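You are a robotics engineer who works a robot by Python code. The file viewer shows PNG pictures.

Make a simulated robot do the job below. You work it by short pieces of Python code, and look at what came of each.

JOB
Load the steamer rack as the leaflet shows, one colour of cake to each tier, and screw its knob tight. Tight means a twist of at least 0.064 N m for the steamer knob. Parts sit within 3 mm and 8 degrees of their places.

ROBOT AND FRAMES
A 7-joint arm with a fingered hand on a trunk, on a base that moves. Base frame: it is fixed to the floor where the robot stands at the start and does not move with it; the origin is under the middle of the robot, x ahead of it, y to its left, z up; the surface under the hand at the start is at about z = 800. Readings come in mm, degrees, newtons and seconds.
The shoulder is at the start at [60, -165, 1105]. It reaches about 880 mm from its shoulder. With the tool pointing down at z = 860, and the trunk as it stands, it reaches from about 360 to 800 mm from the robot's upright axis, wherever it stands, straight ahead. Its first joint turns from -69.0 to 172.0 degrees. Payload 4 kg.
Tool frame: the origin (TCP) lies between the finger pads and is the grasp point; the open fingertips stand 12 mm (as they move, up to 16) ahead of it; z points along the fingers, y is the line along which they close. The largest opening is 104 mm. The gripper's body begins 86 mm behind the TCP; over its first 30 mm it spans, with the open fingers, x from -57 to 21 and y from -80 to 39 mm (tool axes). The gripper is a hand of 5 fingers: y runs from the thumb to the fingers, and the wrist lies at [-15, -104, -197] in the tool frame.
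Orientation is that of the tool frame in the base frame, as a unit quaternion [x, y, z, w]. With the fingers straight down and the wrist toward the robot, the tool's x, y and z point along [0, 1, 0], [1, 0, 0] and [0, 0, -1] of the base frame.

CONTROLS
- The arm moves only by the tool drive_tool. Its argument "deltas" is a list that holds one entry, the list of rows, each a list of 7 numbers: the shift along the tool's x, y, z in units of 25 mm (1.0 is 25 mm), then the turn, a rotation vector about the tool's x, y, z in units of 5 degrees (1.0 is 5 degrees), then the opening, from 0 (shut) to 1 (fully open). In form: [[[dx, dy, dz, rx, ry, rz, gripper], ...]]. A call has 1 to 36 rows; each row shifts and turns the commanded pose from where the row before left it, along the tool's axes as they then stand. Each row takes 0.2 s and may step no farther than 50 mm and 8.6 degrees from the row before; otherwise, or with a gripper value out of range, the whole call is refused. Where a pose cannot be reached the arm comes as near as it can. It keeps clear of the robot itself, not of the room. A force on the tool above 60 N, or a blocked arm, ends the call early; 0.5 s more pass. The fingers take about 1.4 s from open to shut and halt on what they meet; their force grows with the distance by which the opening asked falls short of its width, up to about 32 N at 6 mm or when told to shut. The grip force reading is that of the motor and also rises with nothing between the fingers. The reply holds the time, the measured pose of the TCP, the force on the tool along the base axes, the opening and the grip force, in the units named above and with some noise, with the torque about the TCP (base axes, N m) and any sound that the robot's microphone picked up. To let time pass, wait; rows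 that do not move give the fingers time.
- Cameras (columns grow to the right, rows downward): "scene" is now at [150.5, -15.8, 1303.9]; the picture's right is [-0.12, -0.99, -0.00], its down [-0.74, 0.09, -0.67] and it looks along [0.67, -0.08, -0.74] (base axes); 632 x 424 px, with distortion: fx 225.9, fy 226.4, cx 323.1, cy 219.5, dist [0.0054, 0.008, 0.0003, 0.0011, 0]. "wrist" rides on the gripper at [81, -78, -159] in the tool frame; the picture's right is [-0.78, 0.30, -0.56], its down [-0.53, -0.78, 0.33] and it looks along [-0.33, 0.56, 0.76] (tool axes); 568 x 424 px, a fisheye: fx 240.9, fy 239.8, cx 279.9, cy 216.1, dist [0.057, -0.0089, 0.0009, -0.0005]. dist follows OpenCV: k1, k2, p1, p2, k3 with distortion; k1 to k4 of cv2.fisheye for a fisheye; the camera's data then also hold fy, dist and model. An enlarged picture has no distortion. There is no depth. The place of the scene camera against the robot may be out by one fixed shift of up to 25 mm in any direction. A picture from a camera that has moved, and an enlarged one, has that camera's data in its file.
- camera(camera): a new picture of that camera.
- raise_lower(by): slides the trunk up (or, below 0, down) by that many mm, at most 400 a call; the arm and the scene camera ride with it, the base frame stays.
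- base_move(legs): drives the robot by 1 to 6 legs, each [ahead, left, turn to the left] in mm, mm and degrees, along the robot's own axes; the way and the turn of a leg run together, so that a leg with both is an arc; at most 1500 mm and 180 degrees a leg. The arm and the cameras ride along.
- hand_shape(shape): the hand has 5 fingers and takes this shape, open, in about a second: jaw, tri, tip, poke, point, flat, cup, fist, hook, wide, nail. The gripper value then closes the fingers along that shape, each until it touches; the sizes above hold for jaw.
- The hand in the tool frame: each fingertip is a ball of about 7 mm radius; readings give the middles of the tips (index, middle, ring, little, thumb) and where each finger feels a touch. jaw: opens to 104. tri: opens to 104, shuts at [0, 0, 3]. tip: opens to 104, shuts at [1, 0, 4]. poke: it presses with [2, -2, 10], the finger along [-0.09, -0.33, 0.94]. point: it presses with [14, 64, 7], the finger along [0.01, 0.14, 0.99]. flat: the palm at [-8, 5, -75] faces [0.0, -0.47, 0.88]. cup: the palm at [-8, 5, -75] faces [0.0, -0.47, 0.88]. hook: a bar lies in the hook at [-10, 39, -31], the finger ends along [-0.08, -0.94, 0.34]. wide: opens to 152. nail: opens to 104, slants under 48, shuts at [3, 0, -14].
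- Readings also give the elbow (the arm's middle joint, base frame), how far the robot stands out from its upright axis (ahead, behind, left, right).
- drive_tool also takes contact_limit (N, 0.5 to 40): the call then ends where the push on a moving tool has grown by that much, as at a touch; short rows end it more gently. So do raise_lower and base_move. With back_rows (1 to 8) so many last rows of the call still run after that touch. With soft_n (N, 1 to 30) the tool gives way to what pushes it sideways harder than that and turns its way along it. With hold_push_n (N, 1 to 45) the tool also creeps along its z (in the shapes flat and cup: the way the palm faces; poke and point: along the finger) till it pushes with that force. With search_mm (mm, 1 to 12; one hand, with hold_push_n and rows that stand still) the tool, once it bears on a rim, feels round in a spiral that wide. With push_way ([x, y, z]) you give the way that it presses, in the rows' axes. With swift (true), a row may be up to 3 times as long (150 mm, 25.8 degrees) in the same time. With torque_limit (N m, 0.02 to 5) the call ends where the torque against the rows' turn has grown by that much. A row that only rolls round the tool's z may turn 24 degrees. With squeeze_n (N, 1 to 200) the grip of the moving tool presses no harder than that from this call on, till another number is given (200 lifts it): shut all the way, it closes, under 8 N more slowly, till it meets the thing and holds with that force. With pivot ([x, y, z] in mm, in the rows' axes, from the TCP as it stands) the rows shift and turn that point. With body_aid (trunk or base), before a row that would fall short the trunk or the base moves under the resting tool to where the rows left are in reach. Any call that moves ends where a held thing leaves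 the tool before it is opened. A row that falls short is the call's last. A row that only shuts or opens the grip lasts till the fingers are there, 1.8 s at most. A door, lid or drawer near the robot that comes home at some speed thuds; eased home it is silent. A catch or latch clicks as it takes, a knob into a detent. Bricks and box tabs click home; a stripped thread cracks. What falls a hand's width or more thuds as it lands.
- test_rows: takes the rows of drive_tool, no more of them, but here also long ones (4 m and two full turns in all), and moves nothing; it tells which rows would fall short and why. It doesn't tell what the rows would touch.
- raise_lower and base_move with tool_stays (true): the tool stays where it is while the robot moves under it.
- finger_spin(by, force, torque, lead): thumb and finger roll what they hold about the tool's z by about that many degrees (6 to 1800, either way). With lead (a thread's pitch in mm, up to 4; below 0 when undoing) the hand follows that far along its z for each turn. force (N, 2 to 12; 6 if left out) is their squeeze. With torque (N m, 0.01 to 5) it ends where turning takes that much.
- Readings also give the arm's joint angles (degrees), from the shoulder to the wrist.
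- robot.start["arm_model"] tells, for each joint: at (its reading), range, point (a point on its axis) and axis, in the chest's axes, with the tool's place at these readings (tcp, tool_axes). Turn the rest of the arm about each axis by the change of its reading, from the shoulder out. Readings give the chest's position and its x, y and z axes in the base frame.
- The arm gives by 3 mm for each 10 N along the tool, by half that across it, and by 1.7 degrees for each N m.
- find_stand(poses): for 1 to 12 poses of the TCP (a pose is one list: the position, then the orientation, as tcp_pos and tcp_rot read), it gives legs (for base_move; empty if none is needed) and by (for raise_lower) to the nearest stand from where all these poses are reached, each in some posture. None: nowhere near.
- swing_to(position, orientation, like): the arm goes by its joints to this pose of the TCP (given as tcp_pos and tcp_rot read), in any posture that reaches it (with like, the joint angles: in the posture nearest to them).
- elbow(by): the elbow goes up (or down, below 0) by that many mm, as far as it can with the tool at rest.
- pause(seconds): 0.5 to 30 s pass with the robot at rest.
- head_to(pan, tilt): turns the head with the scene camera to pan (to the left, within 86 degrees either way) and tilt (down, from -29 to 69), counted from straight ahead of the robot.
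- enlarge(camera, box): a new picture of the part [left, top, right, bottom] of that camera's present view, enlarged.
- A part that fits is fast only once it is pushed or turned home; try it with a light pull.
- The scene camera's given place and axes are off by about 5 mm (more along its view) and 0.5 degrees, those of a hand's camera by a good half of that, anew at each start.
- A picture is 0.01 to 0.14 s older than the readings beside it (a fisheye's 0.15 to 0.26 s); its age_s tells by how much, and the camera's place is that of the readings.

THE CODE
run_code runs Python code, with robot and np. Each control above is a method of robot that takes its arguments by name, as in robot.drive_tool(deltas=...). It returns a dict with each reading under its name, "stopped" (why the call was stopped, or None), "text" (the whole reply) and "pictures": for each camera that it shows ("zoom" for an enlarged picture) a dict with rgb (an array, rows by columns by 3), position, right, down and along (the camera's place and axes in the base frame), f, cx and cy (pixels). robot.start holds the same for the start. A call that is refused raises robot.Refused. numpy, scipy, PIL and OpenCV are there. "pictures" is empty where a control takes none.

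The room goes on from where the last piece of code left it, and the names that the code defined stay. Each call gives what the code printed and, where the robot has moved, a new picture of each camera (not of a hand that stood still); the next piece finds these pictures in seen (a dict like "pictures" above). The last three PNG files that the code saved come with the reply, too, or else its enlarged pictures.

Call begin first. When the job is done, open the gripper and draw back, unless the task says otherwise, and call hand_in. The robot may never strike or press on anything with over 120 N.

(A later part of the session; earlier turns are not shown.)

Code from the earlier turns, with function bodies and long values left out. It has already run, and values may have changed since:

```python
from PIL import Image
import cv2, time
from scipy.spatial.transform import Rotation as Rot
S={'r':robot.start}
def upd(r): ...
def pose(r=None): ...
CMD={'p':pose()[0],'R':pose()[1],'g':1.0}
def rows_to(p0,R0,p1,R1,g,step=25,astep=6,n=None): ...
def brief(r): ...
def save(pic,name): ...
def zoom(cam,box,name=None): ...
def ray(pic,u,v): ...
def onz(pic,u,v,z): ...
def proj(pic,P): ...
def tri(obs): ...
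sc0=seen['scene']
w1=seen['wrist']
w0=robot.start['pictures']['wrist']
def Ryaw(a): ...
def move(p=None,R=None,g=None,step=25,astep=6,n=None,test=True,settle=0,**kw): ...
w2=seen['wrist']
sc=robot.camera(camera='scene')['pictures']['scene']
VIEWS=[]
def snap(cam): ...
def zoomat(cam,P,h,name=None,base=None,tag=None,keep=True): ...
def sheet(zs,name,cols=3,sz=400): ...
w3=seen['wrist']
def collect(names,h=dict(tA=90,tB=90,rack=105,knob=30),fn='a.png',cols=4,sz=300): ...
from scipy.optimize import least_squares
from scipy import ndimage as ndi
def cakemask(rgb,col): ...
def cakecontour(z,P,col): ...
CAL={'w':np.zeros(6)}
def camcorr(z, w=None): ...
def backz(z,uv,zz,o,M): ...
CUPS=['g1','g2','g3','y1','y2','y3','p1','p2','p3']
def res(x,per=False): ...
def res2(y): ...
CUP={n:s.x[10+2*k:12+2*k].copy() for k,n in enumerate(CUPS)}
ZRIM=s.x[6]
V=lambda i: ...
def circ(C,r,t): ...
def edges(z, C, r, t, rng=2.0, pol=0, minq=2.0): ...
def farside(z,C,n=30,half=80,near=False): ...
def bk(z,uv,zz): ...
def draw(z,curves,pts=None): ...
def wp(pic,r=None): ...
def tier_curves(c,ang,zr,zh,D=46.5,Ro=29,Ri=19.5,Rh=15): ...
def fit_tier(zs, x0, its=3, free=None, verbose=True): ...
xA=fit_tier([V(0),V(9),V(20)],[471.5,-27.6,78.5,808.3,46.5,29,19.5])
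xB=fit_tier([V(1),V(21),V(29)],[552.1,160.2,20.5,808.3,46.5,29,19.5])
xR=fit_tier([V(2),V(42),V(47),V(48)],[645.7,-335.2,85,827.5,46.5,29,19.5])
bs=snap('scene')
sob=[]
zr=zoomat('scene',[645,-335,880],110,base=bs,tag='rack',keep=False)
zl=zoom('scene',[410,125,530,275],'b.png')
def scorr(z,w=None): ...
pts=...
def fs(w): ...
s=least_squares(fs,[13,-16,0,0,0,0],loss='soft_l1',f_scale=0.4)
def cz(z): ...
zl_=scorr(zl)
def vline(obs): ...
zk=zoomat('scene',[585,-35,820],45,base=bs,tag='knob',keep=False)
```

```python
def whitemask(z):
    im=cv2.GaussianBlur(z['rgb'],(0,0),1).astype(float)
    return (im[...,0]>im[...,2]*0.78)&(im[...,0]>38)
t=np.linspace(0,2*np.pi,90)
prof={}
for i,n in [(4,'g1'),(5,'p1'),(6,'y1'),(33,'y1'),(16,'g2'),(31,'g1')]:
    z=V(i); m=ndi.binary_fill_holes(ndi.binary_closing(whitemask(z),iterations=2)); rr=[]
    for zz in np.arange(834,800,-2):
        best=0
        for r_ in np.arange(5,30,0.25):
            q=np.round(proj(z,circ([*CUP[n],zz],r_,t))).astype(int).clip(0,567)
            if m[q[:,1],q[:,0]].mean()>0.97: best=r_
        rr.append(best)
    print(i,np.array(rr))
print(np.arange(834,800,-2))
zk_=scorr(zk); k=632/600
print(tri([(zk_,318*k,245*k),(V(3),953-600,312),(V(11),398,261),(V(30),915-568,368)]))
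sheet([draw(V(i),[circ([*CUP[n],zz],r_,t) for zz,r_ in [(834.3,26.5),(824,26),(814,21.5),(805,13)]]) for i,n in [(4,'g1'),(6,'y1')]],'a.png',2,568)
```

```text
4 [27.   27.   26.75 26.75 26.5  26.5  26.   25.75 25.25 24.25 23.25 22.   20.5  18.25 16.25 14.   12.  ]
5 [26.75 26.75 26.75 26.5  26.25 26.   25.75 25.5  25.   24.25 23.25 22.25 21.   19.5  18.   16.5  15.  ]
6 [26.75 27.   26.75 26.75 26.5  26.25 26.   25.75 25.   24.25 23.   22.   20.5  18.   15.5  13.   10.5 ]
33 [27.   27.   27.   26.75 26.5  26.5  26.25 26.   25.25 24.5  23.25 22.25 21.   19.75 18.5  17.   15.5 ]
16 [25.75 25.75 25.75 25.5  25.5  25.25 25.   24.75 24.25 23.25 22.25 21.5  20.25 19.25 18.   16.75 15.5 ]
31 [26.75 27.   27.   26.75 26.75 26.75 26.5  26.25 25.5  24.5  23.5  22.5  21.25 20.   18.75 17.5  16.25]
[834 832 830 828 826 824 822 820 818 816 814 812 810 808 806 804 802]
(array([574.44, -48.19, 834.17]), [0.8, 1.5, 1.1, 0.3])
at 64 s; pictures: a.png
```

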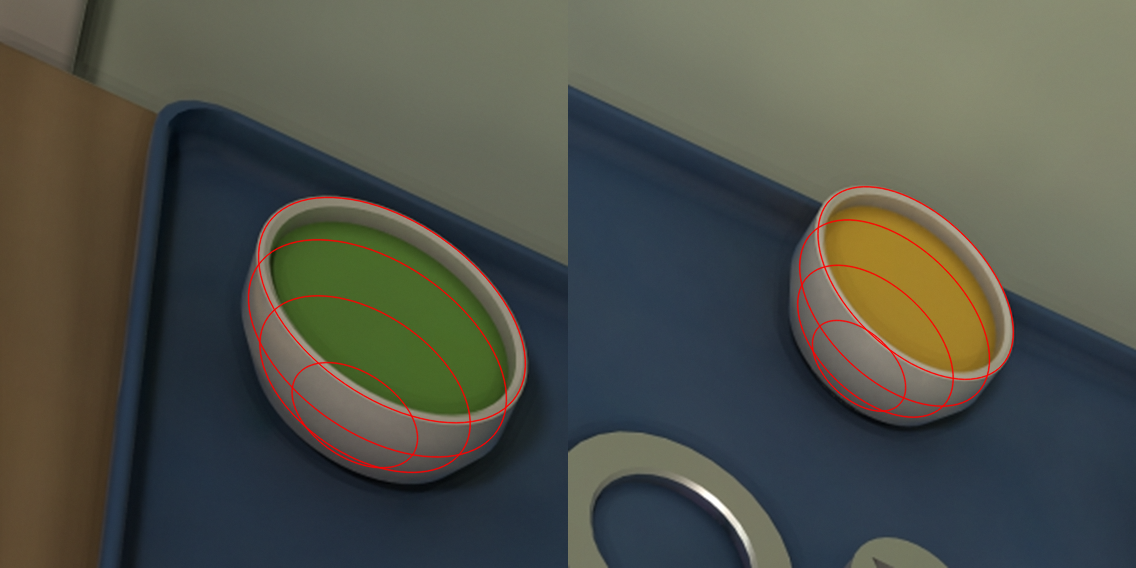

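```python
AM=robot.start['arm_model']; Q0=np.array(AM['at']); PT=np.array(AM['point']); AX=np.array(AM['axis']); AX/=np.linalg.norm(AX,axis=1)[:,None]
LIM=np.array(AM['range']); T0=np.array(AM['tcp']); RT0=Rot.from_matrix(np.array(AM['tool_axes']).T).as_matrix()
def rodr(a,t):
    K=np.array([[0,-a[2],a[1]],[a[2],0,-a[0]],[-a[1],a[0],0]]); return np.eye(3)+np.sin(t)*K+(1-np.cos(t))*K@K
def fk(q,cp,cR):
    R=cR.copy(); t=np.array(cp,float); P=[];A=[];Fs=[]
    for i in range(7):
        P.append(R@PT[i]+t); A.append(R@AX[i])
        Ri=rodr(AX[i],np.radians(q[i]-Q0[i])); t=t+R@(PT[i]-Ri@PT[i]); R=R@Ri; Fs.append((R,t))
    return np.array(P),np.array(A),R@T0+t,R@RT0,Fs
def chest(r=None):
    r=r or S['r']; return np.array(r['chest position']),np.array(r['chest axes']).T
r=S['r']; P,A,tp,tR,Fs=fk(r['joint angles'],*chest()); print(tp,r['tcp_pos'],P[3],r['elbow'])
print('estop',tri([(w0,54,340),(w1,129,369),(w3,73,236)]),'dot',tri([(w0,107,370),(w1,182,390),(w3,70,300)]))
for u,v in [(92,240),(94,270),(92,300),(40,211),(40,324)]: print(onz(w3,u,v,280))
print('table front',onz(w3,122,250,800),onz(w3,118,400,800),onz(w3,140,140,800),onz(w0,300,402,800))
print('shelf',tri([(scorr(sc0),236,384),(scorr(sc),175,418)]))
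r=move([520,-150,1030],Ryaw(60)); print(brief(r), r['joint angles'])
r=upd(robot.head_to(pan=-15,tilt=25))
upd(robot.hand_shape(shape='tri')); CMD['g']=1.0
r=move(g=0.62,settle=3); print(r['text'])
```

```text
[ 622.16 -346.23 1058.8 ] [624.1, -348.6, 1056.7] [ 240.99 -435.68 1207.51] [240.9, -433.5, 1207.8]
estop (array([123.43, 113.3 , 230.56]), [0.9, 1.5, 2.1]) dot (array([ 124.26, -108.76,  234.6 ]), [1.4, 1.4, 2.6])
[205.57  91.68 280.  ]
[218.17  -9.01 280.  ]
[ 211.84 -106.74  280.  ]
[  1.27 179.11 280.  ]
[  30.9  -189.28  280.  ]
table front [329.21 -48.22 800.  ] [ 308.67 -252.23  800.  ] [338.57 139.33 800.  ] [ 326.2  -485.59  800.  ]
shelf (array([ 177.47,   -6.78, 1236.66]), [1.8, 1.8])
t 69.4 pos [ 519.2 -149.6 1028.8] F [0.  0.3 0.2] T [ 0.02  0.01 -0.01] w 90.3 gf 0.0 stop None [112.3, 59.8, -97.5, 103.2, 114.3, -63.4, -18.2]
t: 73.3
tcp_pos: [519.3, -149.8, 1028.7]
tcp_rot: [0.258, 0.966, 0.001, 0.001]
ft_force: [0.2, -0.3, -0.5]
mean force: [-0.05, -0.07, 0.15]
torque: [-0.02, 0.02, 0.0]
grip_width: 62.8
grasp_force: 0.1
shape: tri
fingertips: [[8.4, 39.5, 4.0], [-9.0, 40.2, 3.6], [-25.6, -6.3, -56.2], [-36.4, -7.7, -62.3], [0.4, -38.9, 2.7]]
joint angles: [112.3, 59.8, -97.6, 103.2, 114.2, -63.3, -18.1]
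elbow: [237.0, -449.5, 1172.2]
joints allow a turn about the tool's z of: [200.0, -150.0]
trunk travel left (down, up): [-600.0, 310.0]
robot x, y, heading: [-1.5, -3.3, -0.0]
stands out: [584.0, 240.0, 240.0, 523.0]
chest position: [3.0, -3.4, 1105.0]
chest axes: [[1.0, 0.0, -0.0023], [0.0, 1.0, 0.0031], [0.0023, -0.0031, 1.0]]
head pan, tilt: [-14.9, 25.0]
at 73 s; pictures: scene, wrist
```

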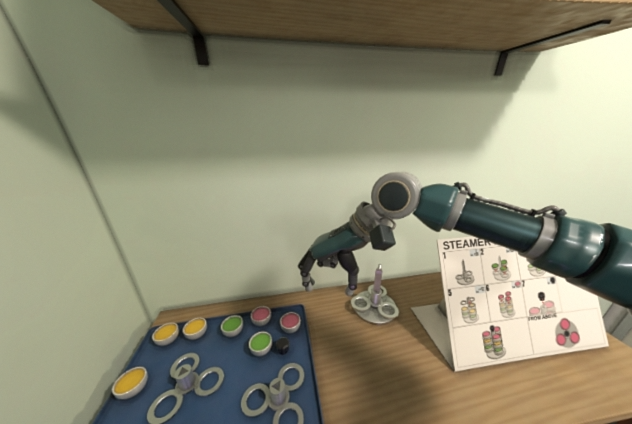

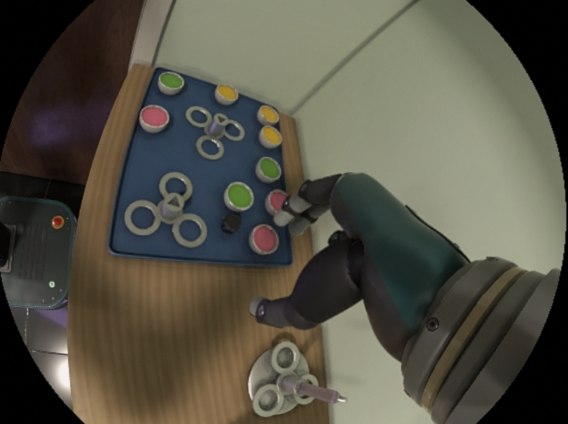

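```python
sx=scorr(seen['scene'])
def onwall(pic,u,v):
    o,d=ray(pic,u,v); n=np.array([1,-0.06,0]); c=n@np.array([775,-280,0]); return o+d*(c-n@o)/(n@d)
print(onwall(sx,330,43),onwall(sx,202,65),onwall(sx,499,75))
zs_=onwall(sx,330,43)[2]; print(onz(sx,125,27,zs_),onz(sx,100,2,zs_),onz(sx,160,0,zs_))
HV=[]
def handview():
    upd(robot.pause(seconds=0.5)); p,R=pose(); b=snap('scene')
    z=zoomat('scene',p+R.apply([0,-40,-95])-CAL['s'][:3],170,base=b,keep=False); z['q']=S['r']['joint angles']; z['chest']=chest(); HV.append(z); return z
for yaw,p in [(90,[500,-50,1130]),(135,[480,-60,1130]),(170,[450,-80,1130]),(45,[520,-80,1130]),(0,[560,-100,1130]),(-40,[560,-150,1130]),(-80,[560,-150,1100])]:
    try:
        r=move(p,Ryaw(yaw)); print(yaw,brief(r), r['joint angles'],r['elbow']); handview()
    except RuntimeError as e: print(yaw,e)
sheet(HV,'a.png',3,480)
```

```text
[ 778.5  -221.69 1481.7 ] [ 794.88   51.31 1431.07] [ 750.82 -683.06 1431.86]
[ 797.64  169.36 1481.7 ] [ 690.63  152.81 1481.7 ] [ 651.93   66.08 1481.7 ]
90 t 75.0 pos [ 498.8  -50.7 1127.1] F [ 0.3 -0.8  1. ] T [-0.01  0.   -0.01] w 62.8 gf 0.0 stop None [113.7, 41.1, -86.5, 88.6, 130.7, -79.3, -37.2] [306.1, -373.3, 1215.9]
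135 t 77.5 pos [ 478.7  -60.  1127.2] F [ 0.4 -0.3  0.6] T [-0.04  0.02 -0.03] w 62.8 gf 0.0 stop None [108.3, 31.4, -80.8, 75.5, 139.8, -105.5, -74.9] [344.8, -326.1, 1201.8]
170 t 79.8 pos [ 448.6  -79.7 1126.7] F [-0.3  0.7  0.4] T [-0.02  0.    0.  ] w 62.8 gf 0.1 stop None [124.8, 26.3, -107.2, 76.1, 153.6, -115.1, -113.8] [318.3, -299.6, 1277.3]
45 t 85.0 pos [ 517.4  -81.2 1127.5] F [ 0.   1.3 -0.5] T [ 0.   -0.01  0.04] w 62.8 gf 0.0 stop None [140.5, 44.6, -118.6, 101.5, 122.0, -56.2, 4.8] [228.9, -391.1, 1297.1]
0 t 87.5 pos [ 558.5  -99.8 1127.4] F [ 0.1  0.8 -0.1] T [-0.02  0.01  0.01] w 62.8 gf 0.1 stop None [144.0, 35.9, -123.4, 100.9, 100.1, -65.1, 59.0] [234.2, -352.4, 1328.2]
-40 t 90.1 pos [ 557.5 -148.1 1127.6] F [ 0.3 -0.4  0.4] T [ 0.02 -0.02  0.03] w 62.8 gf 0.0 stop None [143.3, 30.9, -124.5, 97.2, 95.6, -86.3, 93.3] [247.9, -327.8, 1339.5]
-80 t 92.4 pos [ 559.  -148.5 1096. ] F [0.6 0.2 0.9] T [0.   0.   0.03] w 62.8 gf 0.0 stop None [137.7, 19.3, -129.3, 85.0, 106.3, -101.5, 125.0] [289.7, -264.4, 1339.9]
at 93 s; pictures: scene, wrist, a.png
```

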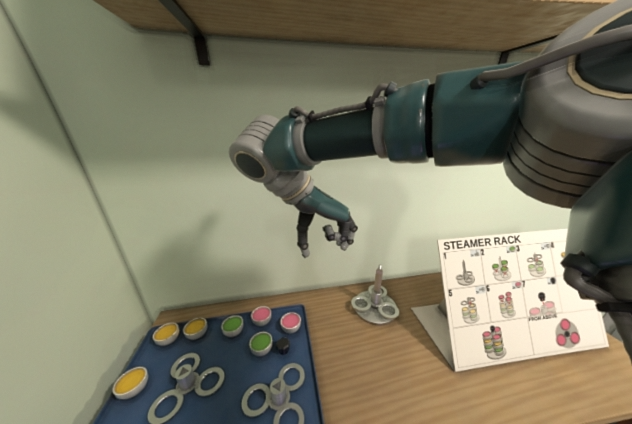

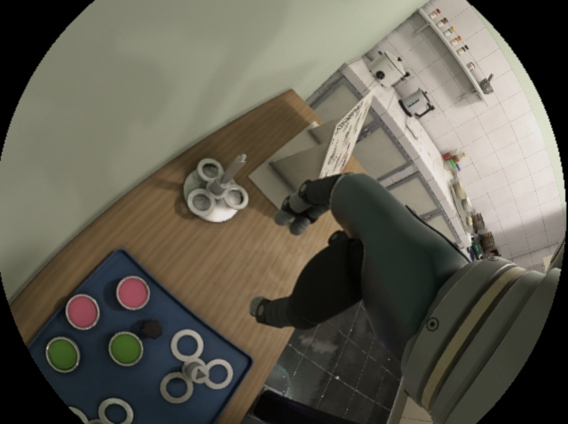

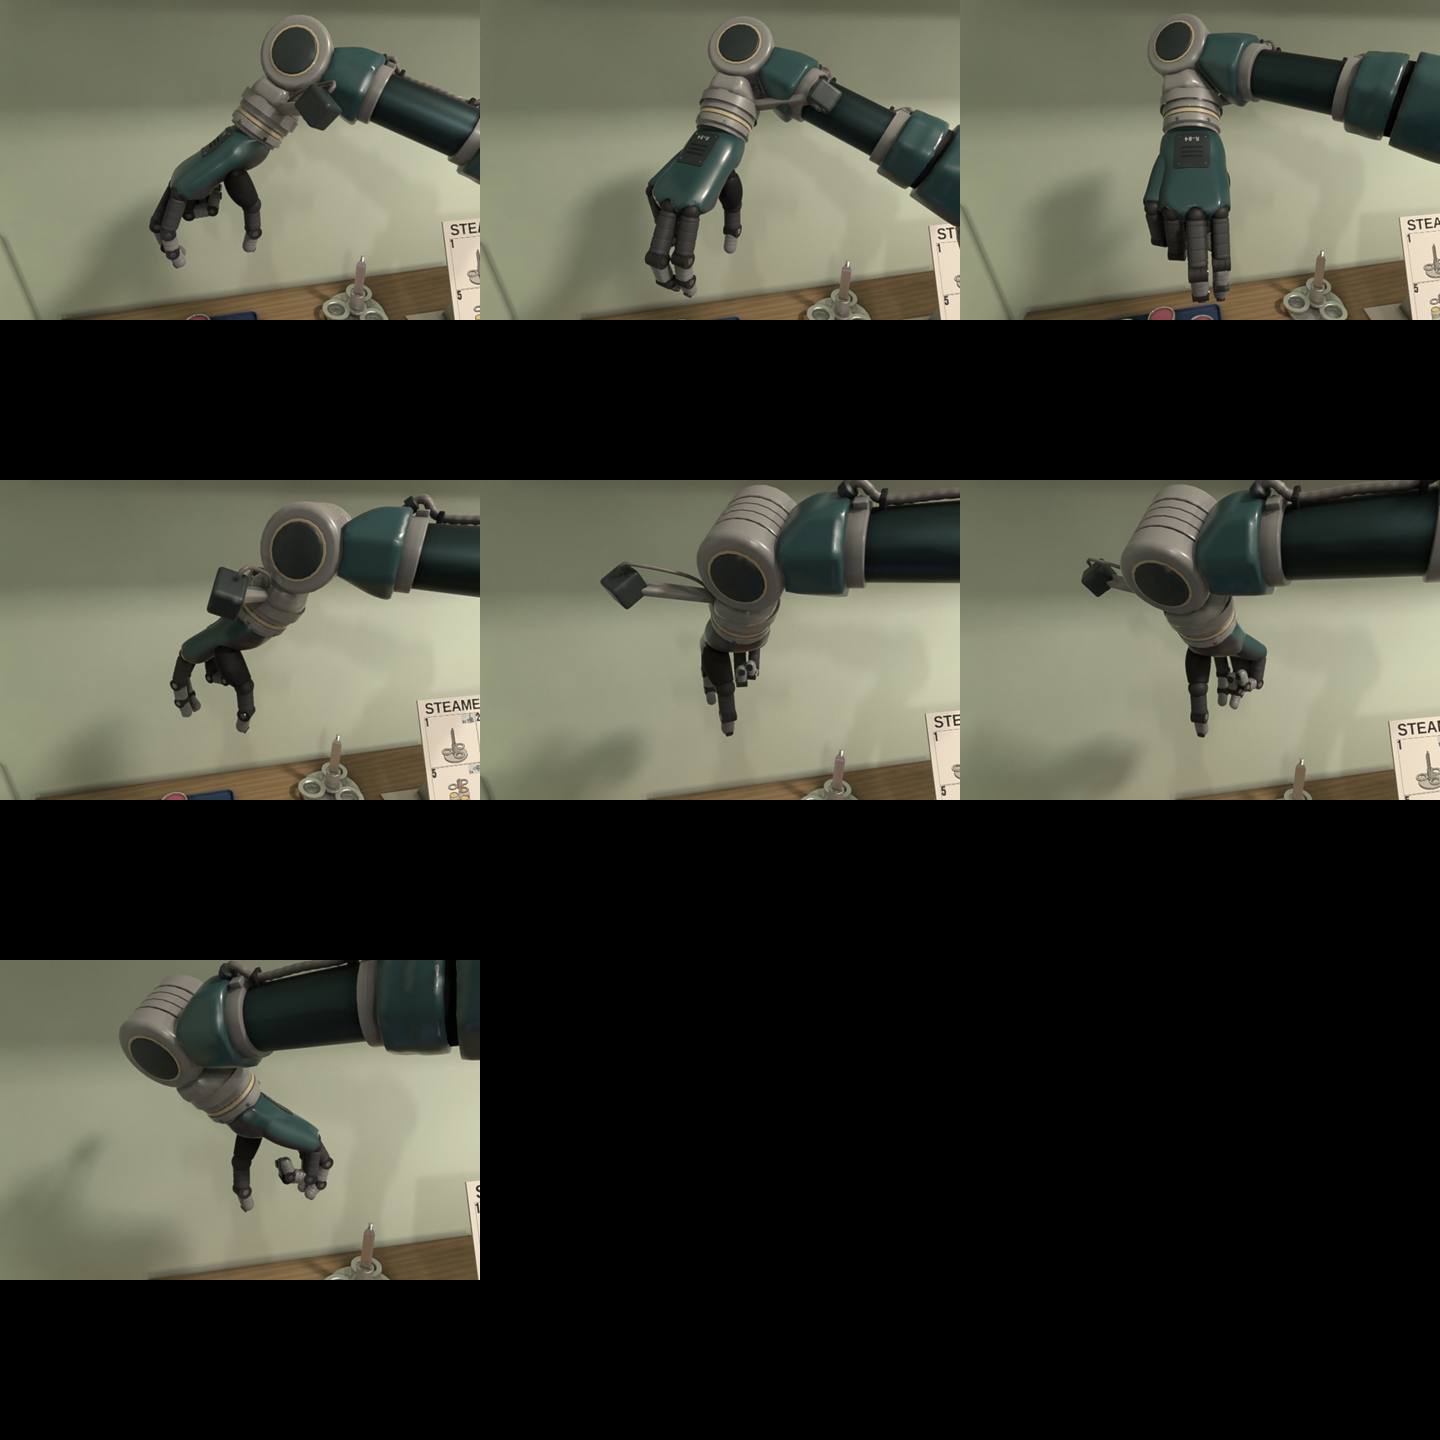

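```python
def handmask(z):
    im=cv2.GaussianBlur(z['rgb'],(0,0),0.7).astype(float); R_,G,B=im[...,0],im[...,1],im[...,2]
    wall=(G>R+1)&(G>B*1.16)&(G>75)&(R>G*0.82)
    wood=(R>G*1.15)&(G>B*1.3)&(R>70)
    m=~(wall|wood)
    return ndi.binary_dilation(ndi.binary_opening(m,iterations=1),iterations=1)
gx,gy,gz=np.meshgrid(np.arange(-80,121,2.),np.arange(-170,91,2.),np.arange(-250,21,2.),indexing='ij')
G=np.c_[gx.ravel(),gy.ravel(),gz.ravel()]; keep=np.ones(len(G),bool)
ms=[]
for z in HV:
    zz=cz(z); p,R=z['tcp']; m=handmask(z); ms.append((m*255).astype(np.uint8))
    idx=np.where(keep)[0]; q=np.round(proj(zz,p+R.apply(G[idx]))).astype(int)
    ins=(q[:,0]>=0)&(q[:,0]<m.shape[1])&(q[:,1]>=0)&(q[:,1]<m.shape[0])
    ok=np.ones(len(idx),bool); ok[ins]=m[q[ins,1],q[ins,0]]; keep[idx]=ok
K=keep.reshape(gx.shape); lab,n=ndi.label(K); K=lab==np.argmax(np.bincount(lab.ravel())[1:])+1
HULL=G[K.ravel()]; print(len(HULL))
def plot2(Pts,a,b,c,lims,sc_=2):
    (a0,a1),(b0,b1)=lims; im=np.full(((b1-b0)*sc_,(a1-a0)*sc_,3),255,np.uint8)
    o=np.argsort(Pts[:,c]); v=(Pts[o,c]-Pts[:,c].min())/np.ptp(Pts[:,c]); col=cv2.applyColorMap((v*255).astype(np.uint8)[:,None],cv2.COLORMAP_JET)[:,0]
    for dx in range(2*sc_):
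        for dy in range(2*sc_):
            im[((Pts[o,b]-b0)*sc_+dy-sc_).astype(int).clip(0,im.shape[0]-1),((Pts[o,a]-a0)*sc_+dx-sc_).astype(int).clip(0,im.shape[1]-1)]=col
    for x in range(a0//20*20,a1,20):
        cv2.line(im,((x-a0)*sc_,0),((x-a0)*sc_,9999),(150,150,150) if x else (0,0,0),1); cv2.putText(im,str(x),((x-a0)*sc_+1,10),0,0.35,(0,0,0))
    for y in range(b0//20*20,b1,20):
        cv2.line(im,(0,(y-b0)*sc_),(9999,(y-b0)*sc_),(150,150,150) if y else (0,0,0),1); cv2.putText(im,str(y),(0,(y-b0)*sc_-1),0,0.35,(0,0,0))
    return im
Image.fromarray(np.hstack([plot2(HULL,0,2,1,((-90,130),(-260,30))),plot2(HULL,1,2,0,((-180,100),(-260,30)))])).save('a.png')
sheet([np.dstack([m]*3) for m in ms],'b.png',4,300)
ims=[]
for z in HV[:6]:
    zz=cz(z); p,R=z['tcp']; ims.append(draw(zz,[],proj(zz,p+R.apply(S['r']['fingertips']+[[-15,-104,-197],[81,-78,-159]]))))
sheet(ims[:4],'c.png',2,632)
```

```text
Traceback (most recent call last):
  File "code24", line 12, in <module>
    zz=cz(z); p,R=z['tcp']; m=handmask(z); ms.append((m*255).astype(np.uint8))
                              ~~~~~~~~^^^
  File "code24", line 4, in handmask
    wall=(G>R+1)&(G>B*1.16)&(G>75)&(R>G*0.82)
            ~^~
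TypeError: unsupported operand type(s) for +: 'scipy.spatial.transform._rotation.Rotation' and 'int'
at 93 s; pictures: none, as the robot has not moved
```

```python
def handmask(z):
    im=cv2.GaussianBlur(z['rgb'],(0,0),0.7).astype(float); r,g,b=im[...,0],im[...,1],im[...,2]
    wall=(g>r+1)&(g>b*1.16)&(g>75)&(r>g*0.82)
    wood=(r>g*1.15)&(g>b*1.3)&(r>70)
    m=~(wall|wood)
    return ndi.binary_dilation(ndi.binary_opening(m,iterations=1),iterations=1)
gx,gy,gz=np.meshgrid(np.arange(-80,121,2.),np.arange(-170,91,2.),np.arange(-250,21,2.),indexing='ij')
G=np.c_[gx.ravel(),gy.ravel(),gz.ravel()]; keep=np.ones(len(G),bool)
ms=[]
for z in HV:
    zz=cz(z); p,R=z['tcp']; m=handmask(z); ms.append((m*255).astype(np.uint8))
    idx=np.where(keep)[0]; q=np.round(proj(zz,p+R.apply(G[idx]))).astype(int)
    ins=(q[:,0]>=0)&(q[:,0]<m.shape[1])&(q[:,1]>=0)&(q[:,1]<m.shape[0])
    ok=np.ones(len(idx),bool); ok[ins]=m[q[ins,1],q[ins,0]]; keep[idx]=ok
K=keep.reshape(gx.shape); lab,n=ndi.label(K); cnt=np.bincount(lab.ravel()); cnt[0]=0; K=np.isin(lab,np.where(cnt>100)[0])
HULL=G[K.ravel()]; print(len(HULL))
def plot2(Pts,a,b,c,lims,sc_=2):
    (a0,a1),(b0,b1)=lims; im=np.full(((b1-b0)*sc_,(a1-a0)*sc_,3),255,np.uint8)
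    o=np.argsort(Pts[:,c]); v=(Pts[o,c]-Pts[:,c].min())/np.ptp(Pts[:,c]); col=cv2.applyColorMap((v*255).astype(np.uint8)[:,None],cv2.COLORMAP_JET)[:,0]
    for dx in range(2*sc_):
        for dy in range(2*sc_):
            im[((Pts[o,b]-b0)*sc_+dy-sc_).astype(int).clip(0,im.shape[0]-1),((Pts[o,a]-a0)*sc_+dx-sc_).astype(int).clip(0,im.shape[1]-1)]=col
    for x in range(a0//20*20,a1,20):
        cv2.line(im,((x-a0)*sc_,0),((x-a0)*sc_,9999),(150,150,150) if x else (0,0,0),1); cv2.putText(im,str(x),((x-a0)*sc_+1,10),0,0.35,(0,0,0))
    for y in range(b0//20*20,b1,20):
        cv2.line(im,(0,(y-b0)*sc_),(9999,(y-b0)*sc_),(150,150,150) if y else (0,0,0),1); cv2.putText(im,str(y),(0,(y-b0)*sc_-1),0,0.35,(0,0,0))
    return im
Image.fromarray(np.hstack([plot2(HULL,0,2,1,((-90,130),(-260,30))),plot2(HULL,1,2,0,((-180,100),(-260,30)))])).save('a.png')
sheet([np.dstack([m]*3) for m in ms],'b.png',4,300)
ims=[]
for z in HV[:6]:
    zz=cz(z); p,R=z['tcp']; ims.append(draw(zz,[],proj(zz,p+R.apply(S['r']['fingertips']+[[-15,-104,-197],[81,-78,-159]]))))
Image.fromarray(np.vstack([np.hstack(ims[:2]),np.hstack(ims[2:4])])).save('c.png')
```

```text
573116
at 93 s; pictures: a.png, b.png, c.png
```

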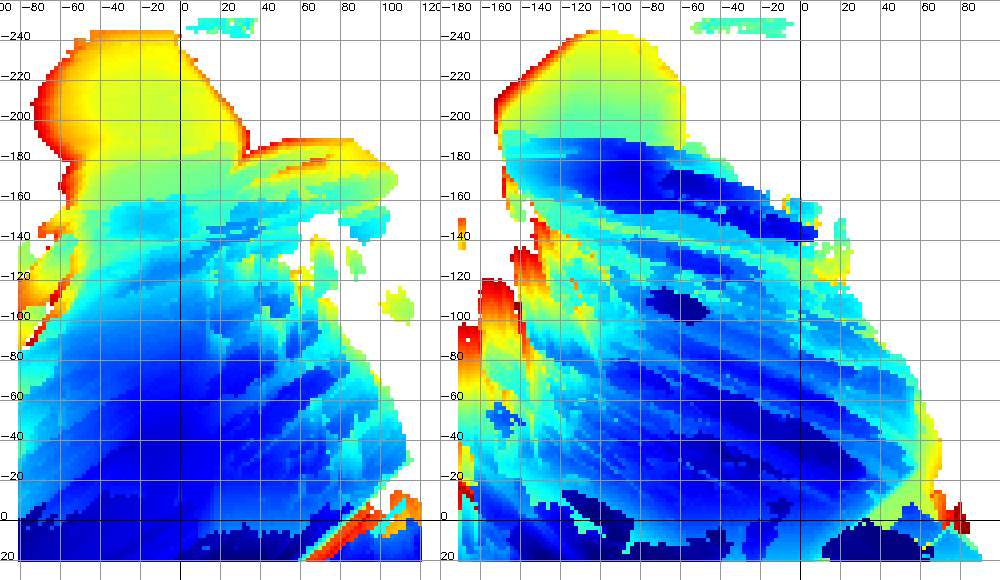

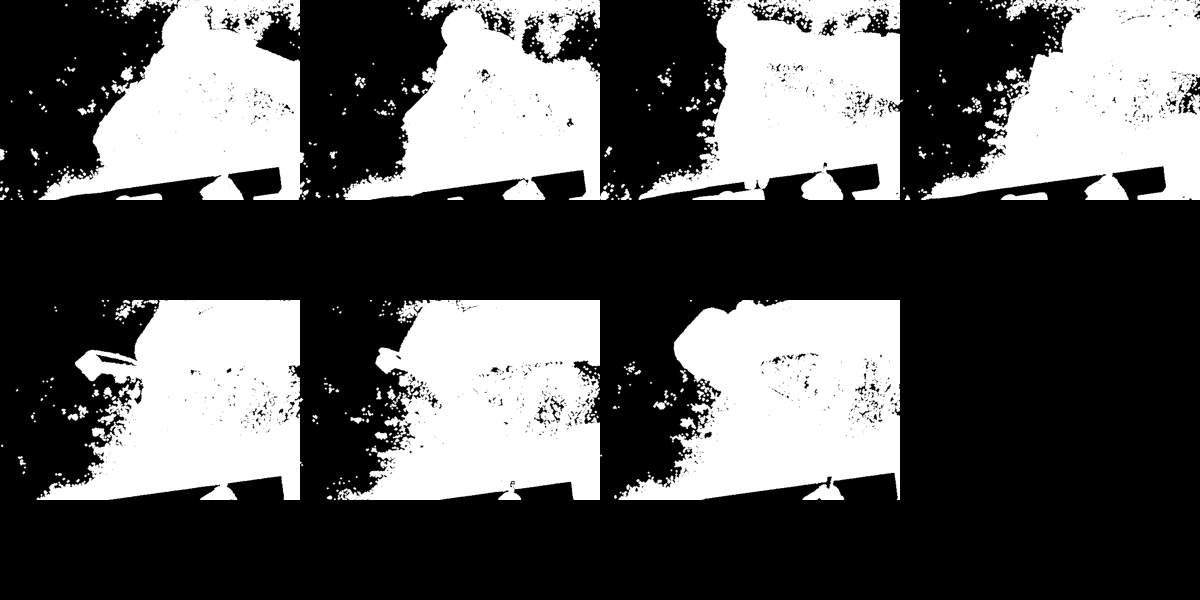

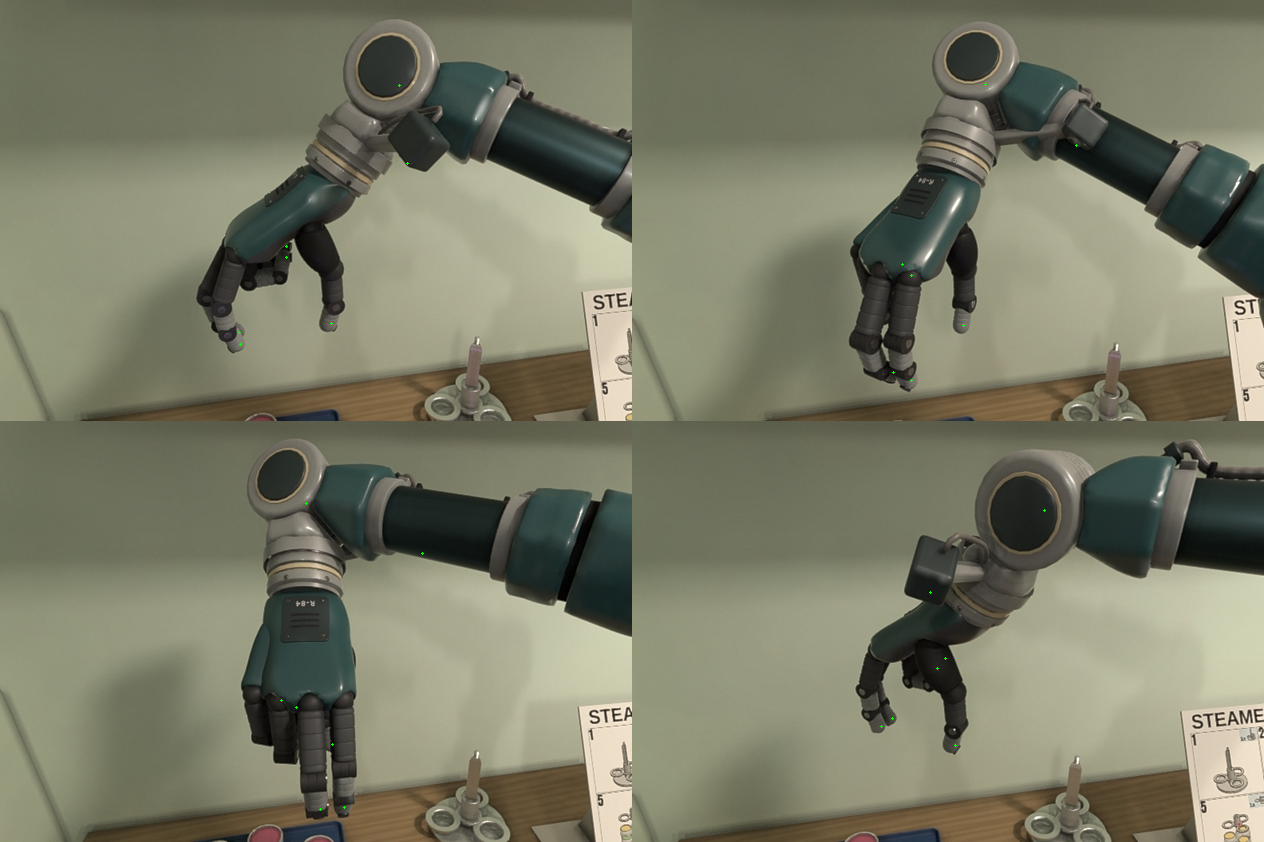

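```python
print(HV[0]['rgb'][300,450],HV[0]['rgb'][250,100],HV[0]['rgb'][30,550],HV[0]['rgb'][325,328],HV[0]['rgb'][100,360])
def handmask(z):
    im=cv2.GaussianBlur(z['rgb'],(0,0),0.9).astype(float); r,g,b=im[...,0],im[...,1],im[...,2]
    wall=(g>r*0.975)&(g>b*1.15)&(g>65)&(r>g*0.82)
    wood=(r>g*1.12)&(g>b*1.3)&(r>70)
    m=~(wall|wood)
    m=ndi.binary_fill_holes(ndi.binary_closing(m,iterations=1))
    return ndi.binary_dilation(ndi.binary_opening(m,iterations=1),iterations=1)
keep=np.ones(len(G),bool); ms=[]
for z in HV:
    zz=cz(z); p,R=z['tcp']; m=handmask(z); ms.append((m*255).astype(np.uint8))
    idx=np.where(keep)[0]; q=np.round(proj(zz,p+R.apply(G[idx]))).astype(int)
    ins=(q[:,0]>=0)&(q[:,0]<m.shape[1])&(q[:,1]>=0)&(q[:,1]<m.shape[0])
    ok=np.ones(len(idx),bool); ok[ins]=m[q[ins,1],q[ins,0]]; keep[idx]=ok
K=keep.reshape(gx.shape); lab,n=ndi.label(K); cnt=np.bincount(lab.ravel()); cnt[0]=0; K=np.isin(lab,np.where(cnt>100)[0])
HULL=G[K.ravel()]; print(len(HULL))
Image.fromarray(np.hstack([plot2(HULL,0,2,1,((-90,130),(-260,30))),plot2(HULL,1,2,0,((-180,100),(-260,30)))])).save('a.png')
sheet([np.dstack([m]*3) for m in ms],'b.png',4,300)
```

```text
[173 172 147] [150 153 126] [127 129 106] [99 95 88] [113 108  98]
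120383
at 93 s; pictures: a.png, b.png
```

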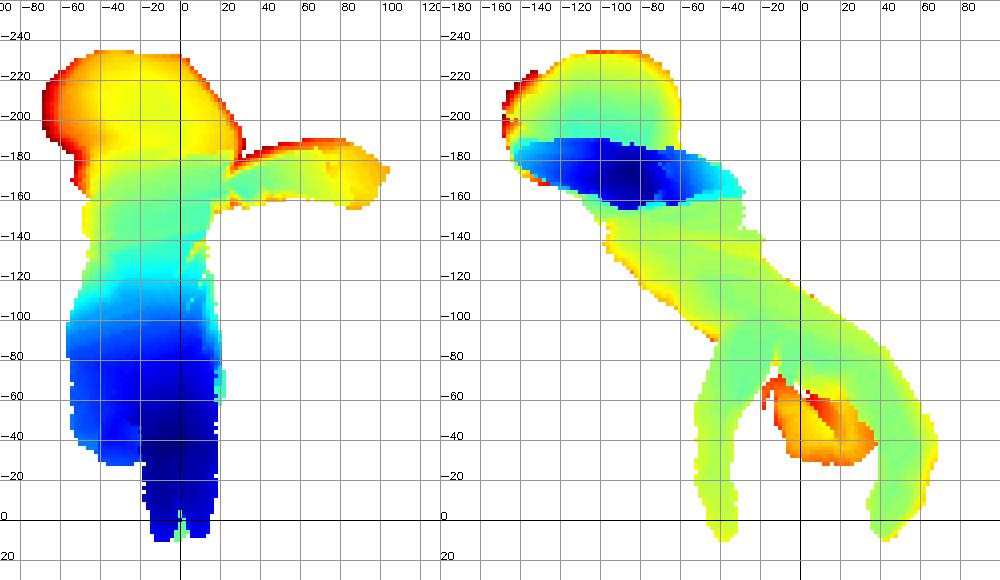

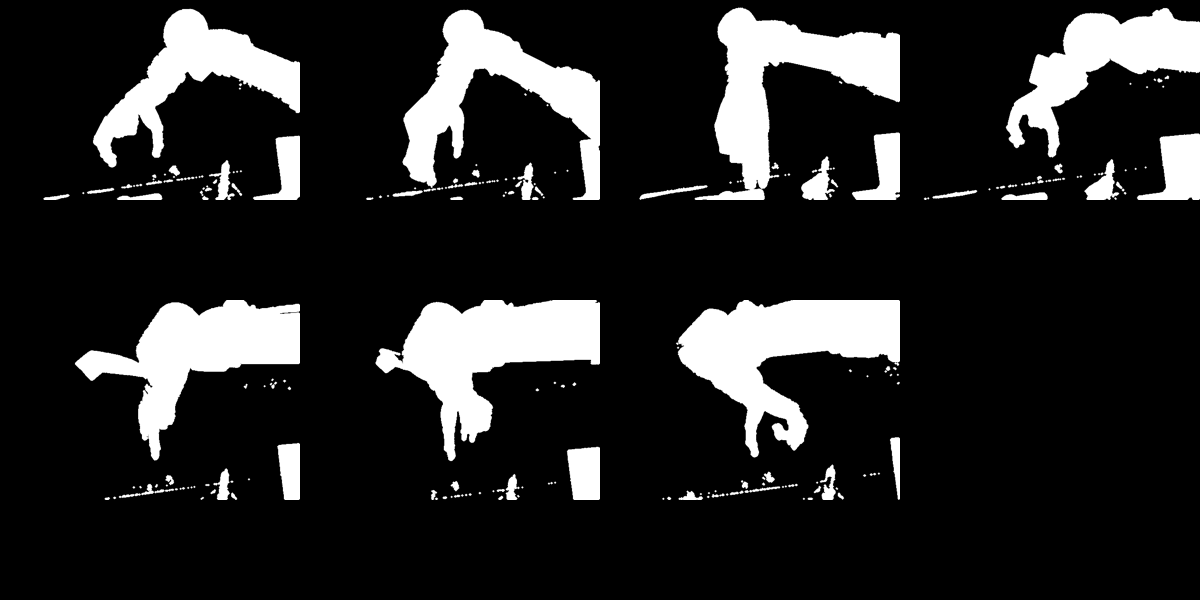

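```python
surf=K&~ndi.binary_erosion(K); HS=G[surf.ravel()]
HS=HS[(HS[:,2]>-150)|((HS[:,0]>30)&(np.abs(HS[:,1]+85)<30))|((HS[:,2]>-170)&(HS[:,0]<=30)&(HS[:,1]>-120))]
HS=HS[::3]; print(len(HS))
RACK=np.array([645.0,-334.7]); RANG=85.4; ZRING=828.5; PITCH=43.5
def ringpos(k,c=None,ang=None):
    c=RACK if c is None else c; a=np.radians((RANG if ang is None else ang)+120*k); return c+46*np.array([np.cos(a),np.sin(a)])
def Rypl(yaw,lean=0,pitch=0):
    # lean>0: hand body goes toward tool +x ; pitch>0: body goes toward tool +y
    return Ryaw(yaw)*Rot.from_euler('y',-lean,degrees=True)*Rot.from_euler('x',pitch,degrees=True)
LB=np.array([427,-429,800.]); LT=np.array([574.3,-440,1064.]); LU=(LT-LB)/np.linalg.norm(LT-LB); LH=np.linalg.norm(LT-LB)
LV=np.array([-0.064,-0.998,0]); LV-=LU*(LV@LU); LV/=np.linalg.norm(LV)
def d_leaf(P):
    Q=P-LB; u=np.clip(Q@LU,0,LH); v=np.clip(Q@LV,0,430); return np.linalg.norm(Q-np.outer(u,LU)-np.outer(v,LV),axis=1)-2
def d_wall(P): return np.minimum((767+0.06*(P[:,1]+280))-P[:,0], (350-0.06*(P[:,0]-393))-P[:,1])
def d_cyl(P,c,r,z0,z1):
    a=np.linalg.norm(P[:,:2]-c,axis=1)-r; b=np.maximum(z0-P[:,2],P[:,2]-z1)
    return np.where((a>0)&(b>0),np.hypot(a,b),np.maximum(a,b))
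def d_post(P,tier):
    return np.minimum(np.minimum(d_cyl(P,RACK,10.5,800,949),d_cyl(P,RACK,3,800,960.5)),d_cyl(P,RACK,15,800,868.3+PITCH*tier))
def hand_clear(p,R,tier,k,others=()):
    P=p+R.apply(HS)
    d=dict(post=d_post(P,tier).min(),wall=d_wall(P).min(),leaf=d_leaf(P).min())
    for o in others: d['cup%d'%o]=d_cyl(P,ringpos(o),26.7,ZRING+PITCH*tier,ZRING+PITCH*tier+25).min()
    W=(p+R.apply([-15,-104,-197]))[None]
    d['wwall']=d_wall(W)[0]-55; d['wleaf']=d_leaf(W)[0]-55
    return {a:round(float(b),1) for a,b in d.items()}
print(Rypl(0,20,0).apply([0,0,-100]),Rypl(0,0,10).apply([0,0,-100]))
for k,yaws,leans in [(2,[45,55,65,75,85],[-10,-5,0]),(1,[-80,-65,-50,-40],[0,-8]),(0,[-20,-5,10,25],[15,25,35])]:
    for yaw in yaws:
        for lean in leans:
            print(k,yaw,lean,hand_clear(np.r_[ringpos(k),ZRING+21.5],Rypl(yaw,lean),0,k,[o for o in range(3) if o!=k]))
```

```text
4935
[ 0.   34.2  93.97] [17.36  0.   98.48]
2 45 -10 {'post': 27.1, 'wall': 11.7, 'leaf': 22.1, 'cup0': 34.9, 'cup1': 28.6, 'wwall': 56.7, 'wleaf': 17.9}
2 45 -5 {'post': 21.0, 'wall': 16.5, 'leaf': 24.6, 'cup0': 35.1, 'cup1': 28.1, 'wwall': 69.3, 'wleaf': 4.7}
2 45 0 {'post': 14.7, 'wall': 21.5, 'leaf': 28.0, 'cup0': 34.4, 'cup1': 27.6, 'wwall': 82.2, 'wleaf': -8.1}
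2 55 -10 {'post': 27.8, 'wall': 8.4, 'leaf': 19.3, 'cup0': 28.1, 'cup1': 34.9, 'wwall': 37.0, 'wleaf': 36.8}
2 55 -5 {'post': 21.7, 'wall': 13.8, 'leaf': 15.8, 'cup0': 27.5, 'cup1': 34.5, 'wwall': 51.4, 'wleaf': 22.0}
2 55 0 {'post': 15.5, 'wall': 19.6, 'leaf': 18.4, 'cup0': 26.8, 'cup1': 34.1, 'wwall': 66.0, 'wleaf': 7.3}
2 65 -10 {'post': 28.3, 'wall': 7.2, 'leaf': 23.3, 'cup0': 21.4, 'cup1': 41.3, 'wwall': 16.9, 'wleaf': 56.4}
2 65 -5 {'post': 21.8, 'wall': 13.1, 'leaf': 16.2, 'cup0': 20.5, 'cup1': 40.9, 'wwall': 32.7, 'wleaf': 40.3}
2 65 0 {'post': 14.9, 'wall': 19.4, 'leaf': 9.3, 'cup0': 19.7, 'cup1': 40.5, 'wwall': 48.6, 'wleaf': 24.2}
2 75 -10 {'post': 21.6, 'wall': 7.0, 'leaf': 27.7, 'cup0': 14.5, 'cup1': 47.7, 'wwall': -2.9, 'wleaf': 75.8}
2 75 -5 {'post': 19.9, 'wall': 13.7, 'leaf': 19.5, 'cup0': 13.5, 'cup1': 47.3, 'wwall': 13.7, 'wleaf': 58.9}
2 75 0 {'post': 12.8, 'wall': 20.7, 'leaf': 11.9, 'cup0': 12.7, 'cup1': 46.6, 'wwall': 30.5, 'wleaf': 42.1}
2 85 -10 {'post': 14.7, 'wall': 3.6, 'leaf': 36.7, 'cup0': 7.7, 'cup1': 49.0, 'wwall': -21.9, 'wleaf': 94.6}
2 85 -5 {'post': 14.9, 'wall': 14.9, 'leaf': 25.7, 'cup0': 6.7, 'cup1': 49.2, 'wwall': -5.0, 'wleaf': 77.4}
2 85 0 {'post': 10.6, 'wall': 22.7, 'leaf': 16.1, 'cup0': 5.8, 'cup1': 49.5, 'wwall': 12.1, 'wleaf': 60.1}
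1 -80 0 {'post': 13.8, 'wall': 78.3, 'leaf': 64.6, 'cup0': 24.0, 'cup2': 38.3, 'wwall': 142.9, 'wleaf': 127.7}
1 -80 -8 {'post': 24.3, 'wall': 102.3, 'leaf': 59.4, 'cup0': 25.4, 'cup2': 38.5, 'wwall': 169.5, 'wleaf': 123.1}
1 -65 0 {'post': 15.5, 'wall': 107.4, 'leaf': 62.8, 'cup0': 34.1, 'cup2': 26.8, 'wwall': 166.9, 'wleaf': 116.1}
1 -65 -8 {'post': 25.3, 'wall': 120.4, 'leaf': 55.2, 'cup0': 34.7, 'cup2': 28.0, 'wwall': 190.9, 'wleaf': 107.3}
1 -50 0 {'post': 14.0, 'wall': 106.0, 'leaf': 61.9, 'cup0': 43.5, 'cup2': 16.2, 'wwall': 186.6, 'wleaf': 100.9}
1 -50 -8 {'post': 25.0, 'wall': 109.9, 'leaf': 52.8, 'cup0': 44.3, 'cup2': 17.9, 'wwall': 206.5, 'wleaf': 88.3}
1 -40 0 {'post': 11.6, 'wall': 101.3, 'leaf': 61.0, 'cup0': 49.6, 'cup2': 9.1, 'wwall': 196.7, 'wleaf': 89.1}
1 -40 -8 {'post': 18.3, 'wall': 104.3, 'leaf': 50.5, 'cup0': 50.7, 'cup2': 10.6, 'wwall': 213.0, 'wleaf': 74.2}
0 -20 15 {'post': -5.1, 'wall': 49.7, 'leaf': 158.6, 'cup1': 46.3, 'cup2': 17.2, 'wwall': 152.2, 'wleaf': 163.1}
0 -20 25 {'post': 5.1, 'wall': 47.9, 'leaf': 176.3, 'cup1': 46.3, 'cup2': 16.7, 'wwall': 142.7, 'wleaf': 194.5}
0 -20 35 {'post': 15.0, 'wall': 46.1, 'leaf': 188.9, 'cup1': 45.5, 'cup2': 16.3, 'wwall': 133.9, 'wleaf': 224.7}
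0 -5 15 {'post': 1.7, 'wall': 49.4, 'leaf': 148.6, 'cup1': 35.8, 'cup2': 27.9, 'wwall': 165.9, 'wleaf': 138.8}
0 -5 25 {'post': 11.9, 'wall': 49.2, 'leaf': 172.0, 'cup1': 35.5, 'cup2': 26.9, 'wwall': 165.0, 'wleaf': 171.2}
0 -5 35 {'post': 20.6, 'wall': 49.1, 'leaf': 188.8, 'cup1': 34.8, 'cup2': 26.5, 'wwall': 164.2, 'wleaf': 201.6}
0 10 15 {'post': 4.6, 'wall': 51.0, 'leaf': 123.2, 'cup1': 25.1, 'cup2': 39.3, 'wwall': 172.6, 'wleaf': 111.9}
0 10 25 {'post': 14.9, 'wall': 52.5, 'leaf': 152.9, 'cup1': 24.8, 'cup2': 38.4, 'wwall': 180.3, 'wleaf': 144.0}
0 10 35 {'post': 23.7, 'wall': 54.0, 'leaf': 177.5, 'cup1': 24.1, 'cup2': 38.0, 'wwall': 187.6, 'wleaf': 173.6}
0 25 15 {'post': 6.0, 'wall': 56.7, 'leaf': 95.8, 'cup1': 16.1, 'cup2': 45.6, 'wwall': 171.8, 'wleaf': 83.5}
0 25 25 {'post': 15.4, 'wall': 59.9, 'leaf': 123.6, 'cup1': 15.9, 'cup2': 50.0, 'wwall': 187.6, 'wleaf': 113.9}
0 25 35 {'post': 20.6, 'wall': 62.2, 'leaf': 150.4, 'cup1': 15.3, 'cup2': 49.6, 'wwall': 202.4, 'wleaf': 141.6}
at 93 s; pictures: none, as the robot has not moved
```

```python
def chest_at(dx=0,dy=0,hd=0,dz=0): return np.array([2.5+dx,-3+dy,1105+dz]),Rot.from_euler('z',hd,degrees=True).as_matrix()
LUp=np.linalg.norm(PT[3]-PT[1]); LF=np.linalg.norm(PT[5]-PT[3]); print(LUp,LF)
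def elbow_pos(Sh,W,sw):
    d=np.linalg.norm(W-Sh); u=(W-Sh)/d
    if d>LUp+LF-3: return None
    a=(LUp**2-LF**2+d*d)/(2*d); h=np.sqrt(LUp**2-a*a)
    up=np.array([0,0,1.])-u*u[2]; up/=np.linalg.norm(up); rt=np.cross(u,up)
    return Sh+a*u+h*(np.cos(np.radians(sw))*up+np.sin(np.radians(sw))*rt)   # sw 0: elbow up, 90: to the right
FT=np.linspace(0.1,1,19); FR=np.interp(FT,[0,0.25,0.3,0.55,0.65,1],[45,45,38,38,50,60])
def arm_clear(W,E):
    P=W+np.outer(FT,E-W); return (d_leaf(P)-FR).min()
def ik(p,R,ch,E=None,q0=None):
    Rm=R.as_matrix(); q0=np.array(S['r']['joint angles'] if q0 is None else q0,float).clip(LIM[:,0]+1,LIM[:,1]-1)
    def f(q):
        P,A,tp,tR,_=fk(q,*ch); e=[tp-p,Rot.from_matrix(tR.T@Rm).as_rotvec()*200]
        e.append((P[3]-E)*0.05 if E is not None else (q-q0)*0.01); return np.concatenate(e)
    s=least_squares(f,q0,bounds=(LIM[:,0],LIM[:,1])); return s.x,np.linalg.norm(s.fun[:6]),fk(s.x,*ch)[0][3]
p=np.r_[ringpos(2),ZRING+21.5]; R=Rypl(65,-5); W=p+R.apply([-15,-104,-197]); print(W)
for dx,dy,hd in [(0,0,0),(50,0,0),(50,-100,0),(40,-200,0),(50,0,20),(50,60,20)]:
    for dz in (0,100,200,300):
        ch=chest_at(dx,dy,hd,dz); Sh=ch[0]+ch[1]@PT[1]; o=[]
        for sw in (0,30,60,90):
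            E=elbow_pos(Sh,W,sw); o.append(None if E is None else round(arm_clear(W,E)))
        print(dx,dy,hd,dz,round(np.linalg.norm(W-Sh)),o)
```

```text
340.5948472892683 320.6134432615077
[ 668.02 -468.65 1044.94]
0 0 0 0 682 [None, None, None, None]
0 0 0 100 698 [None, None, None, None]
0 0 0 200 728 [None, None, None, None]
0 0 0 300 769 [None, None, None, None]
50 0 0 0 638 [-16, -25, -36, -34]
50 0 0 100 655 [-16, -20, -26, -31]
50 0 0 200 687 [None, None, None, None]
50 0 0 300 731 [None, None, None, None]
50 -100 0 0 597 [-9, -16, -28, -34]
50 -100 0 100 615 [-2, -8, -19, -35]
50 -100 0 200 649 [-5, -8, -15, -22]
50 -100 0 300 695 [None, None, None, None]
40 -200 0 0 581 [-6, -11, -23, -38]
40 -200 0 100 599 [2, -3, -14, -31]
40 -200 0 200 633 [2, -1, -10, -20]
40 -200 0 300 681 [None, None, None, None]
50 0 20 0 609 [-5, -16, -30, -35]
50 0 20 100 627 [0, -9, -20, -35]
50 0 20 200 660 [None, None, None, None]
50 0 20 300 705 [None, None, None, None]
50 60 20 0 644 [-8, -17, -25, -25]
50 60 20 100 661 [None, None, None, None]
50 60 20 200 692 [None, None, None, None]
50 60 20 300 735 [None, None, None, None]
at 93 s; pictures: none, as the robot has not moved
```

```python
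r=move([480,-250,1120],Ryaw(-20)); print(brief(r), r['joint angles'],r['elbow'])
r=move([400,-330,1120],Ryaw(30)); print(brief(r), r['joint angles'],r['elbow'])
r=upd(robot.head_to(pan=-10,tilt=69))
```

```text
t 95.6 pos [ 479.1 -249.1 1116.8] F [ 0.3  0.2 -0.2] T [ 0.02  0.01 -0.04] w 62.8 gf 0.1 stop None [147.6, 61.9, -118.8, 116.7, 87.9, -86.7, 68.6] [160.2, -458.0, 1248.1]
t 98.1 pos [ 400.3 -328.8 1118.2] F [-0.2 -0.9 -0.1] T [0.04 0.02 0.  ] w 62.8 gf 0.1 stop None [146.2, 88.2, -107.1, 112.8, 108.8, -87.6, -0.2] [81.6, -503.6, 1127.6]
at 100 s; pictures: scene, wrist
```

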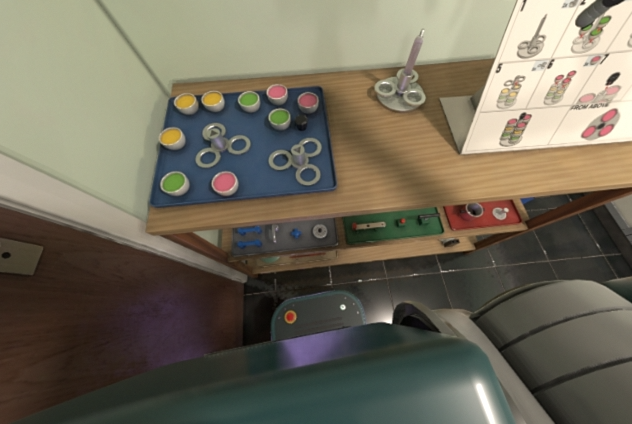

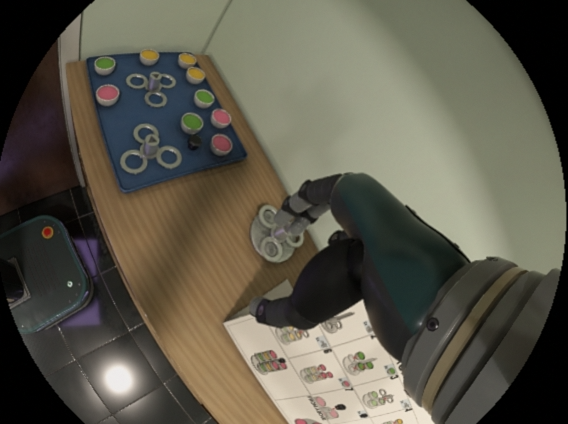

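```python
sd=scorr(seen['scene']); w5=wp(seen['wrist'])
z=scorr(zoom('scene',[140,200,400,350],'a.png'))
z2=scorr(zoom('scene',[380,180,632,320],'b.png'))
def onx(pic,u,v,x0):
    o,d=ray(pic,u,v); n=np.array([1,-0.06,0]); return o+d*(x0-n@o)/(n@d)
print('top front',onz(sd,300,219,800),onz(sd,146,233,800),onz(sd,600,190,800))
for x0 in (335,360):
    print(x0,onx(sd,350,247,x0),onx(sd,350,264,x0),onx(sd,252,279,x0))
print('floor',onz(sd,252,279,0),onz(sd,476,248,0))
for u,v in [(272,325),(277,305),(290,297),(320,292),(350,291),(362,298),(367,312)]: print(onz(sd,u,v,230))
for u,v in [(45,215),(65,222),(85,260),(94,290),(85,308),(50,328)]: print(onz(w5,u,v,230))
```

```text
top front [324.4   -9.33 800.  ] [349.54 322.86 800.  ] [ 277.08 -695.12  800.  ]
335 [ 325.19 -163.42  451.38] [ 322.72 -204.74   86.44] [355.21 336.77 -34.8 ]
360 [ 349.18 -180.38  349.8 ] [ 346.39 -226.85  -60.56] [ 382.92  382.06 -196.9 ]
floor [349.25 327.04   0.  ] [ 303.07 -946.58    0.  ]
[108.84 191.49 230.  ]
[182.54 163.4  230.  ]
[205.08 104.59 230.  ]
[202.97 -27.31 230.  ]
[ 184.49 -157.61  230.  ]
[ 147.33 -202.58  230.  ]
[  89.24 -210.22  230.  ]
[135.85 190.23 230.  ]
[206.29 124.6  230.  ]
[220.15 -54.32 230.  ]
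[ 197.59 -174.54  230.  ]
[ 130.75 -216.84  230.  ]
[ -35.35 -214.78  230.  ]
at 100 s; pictures: a.png, b.png
```

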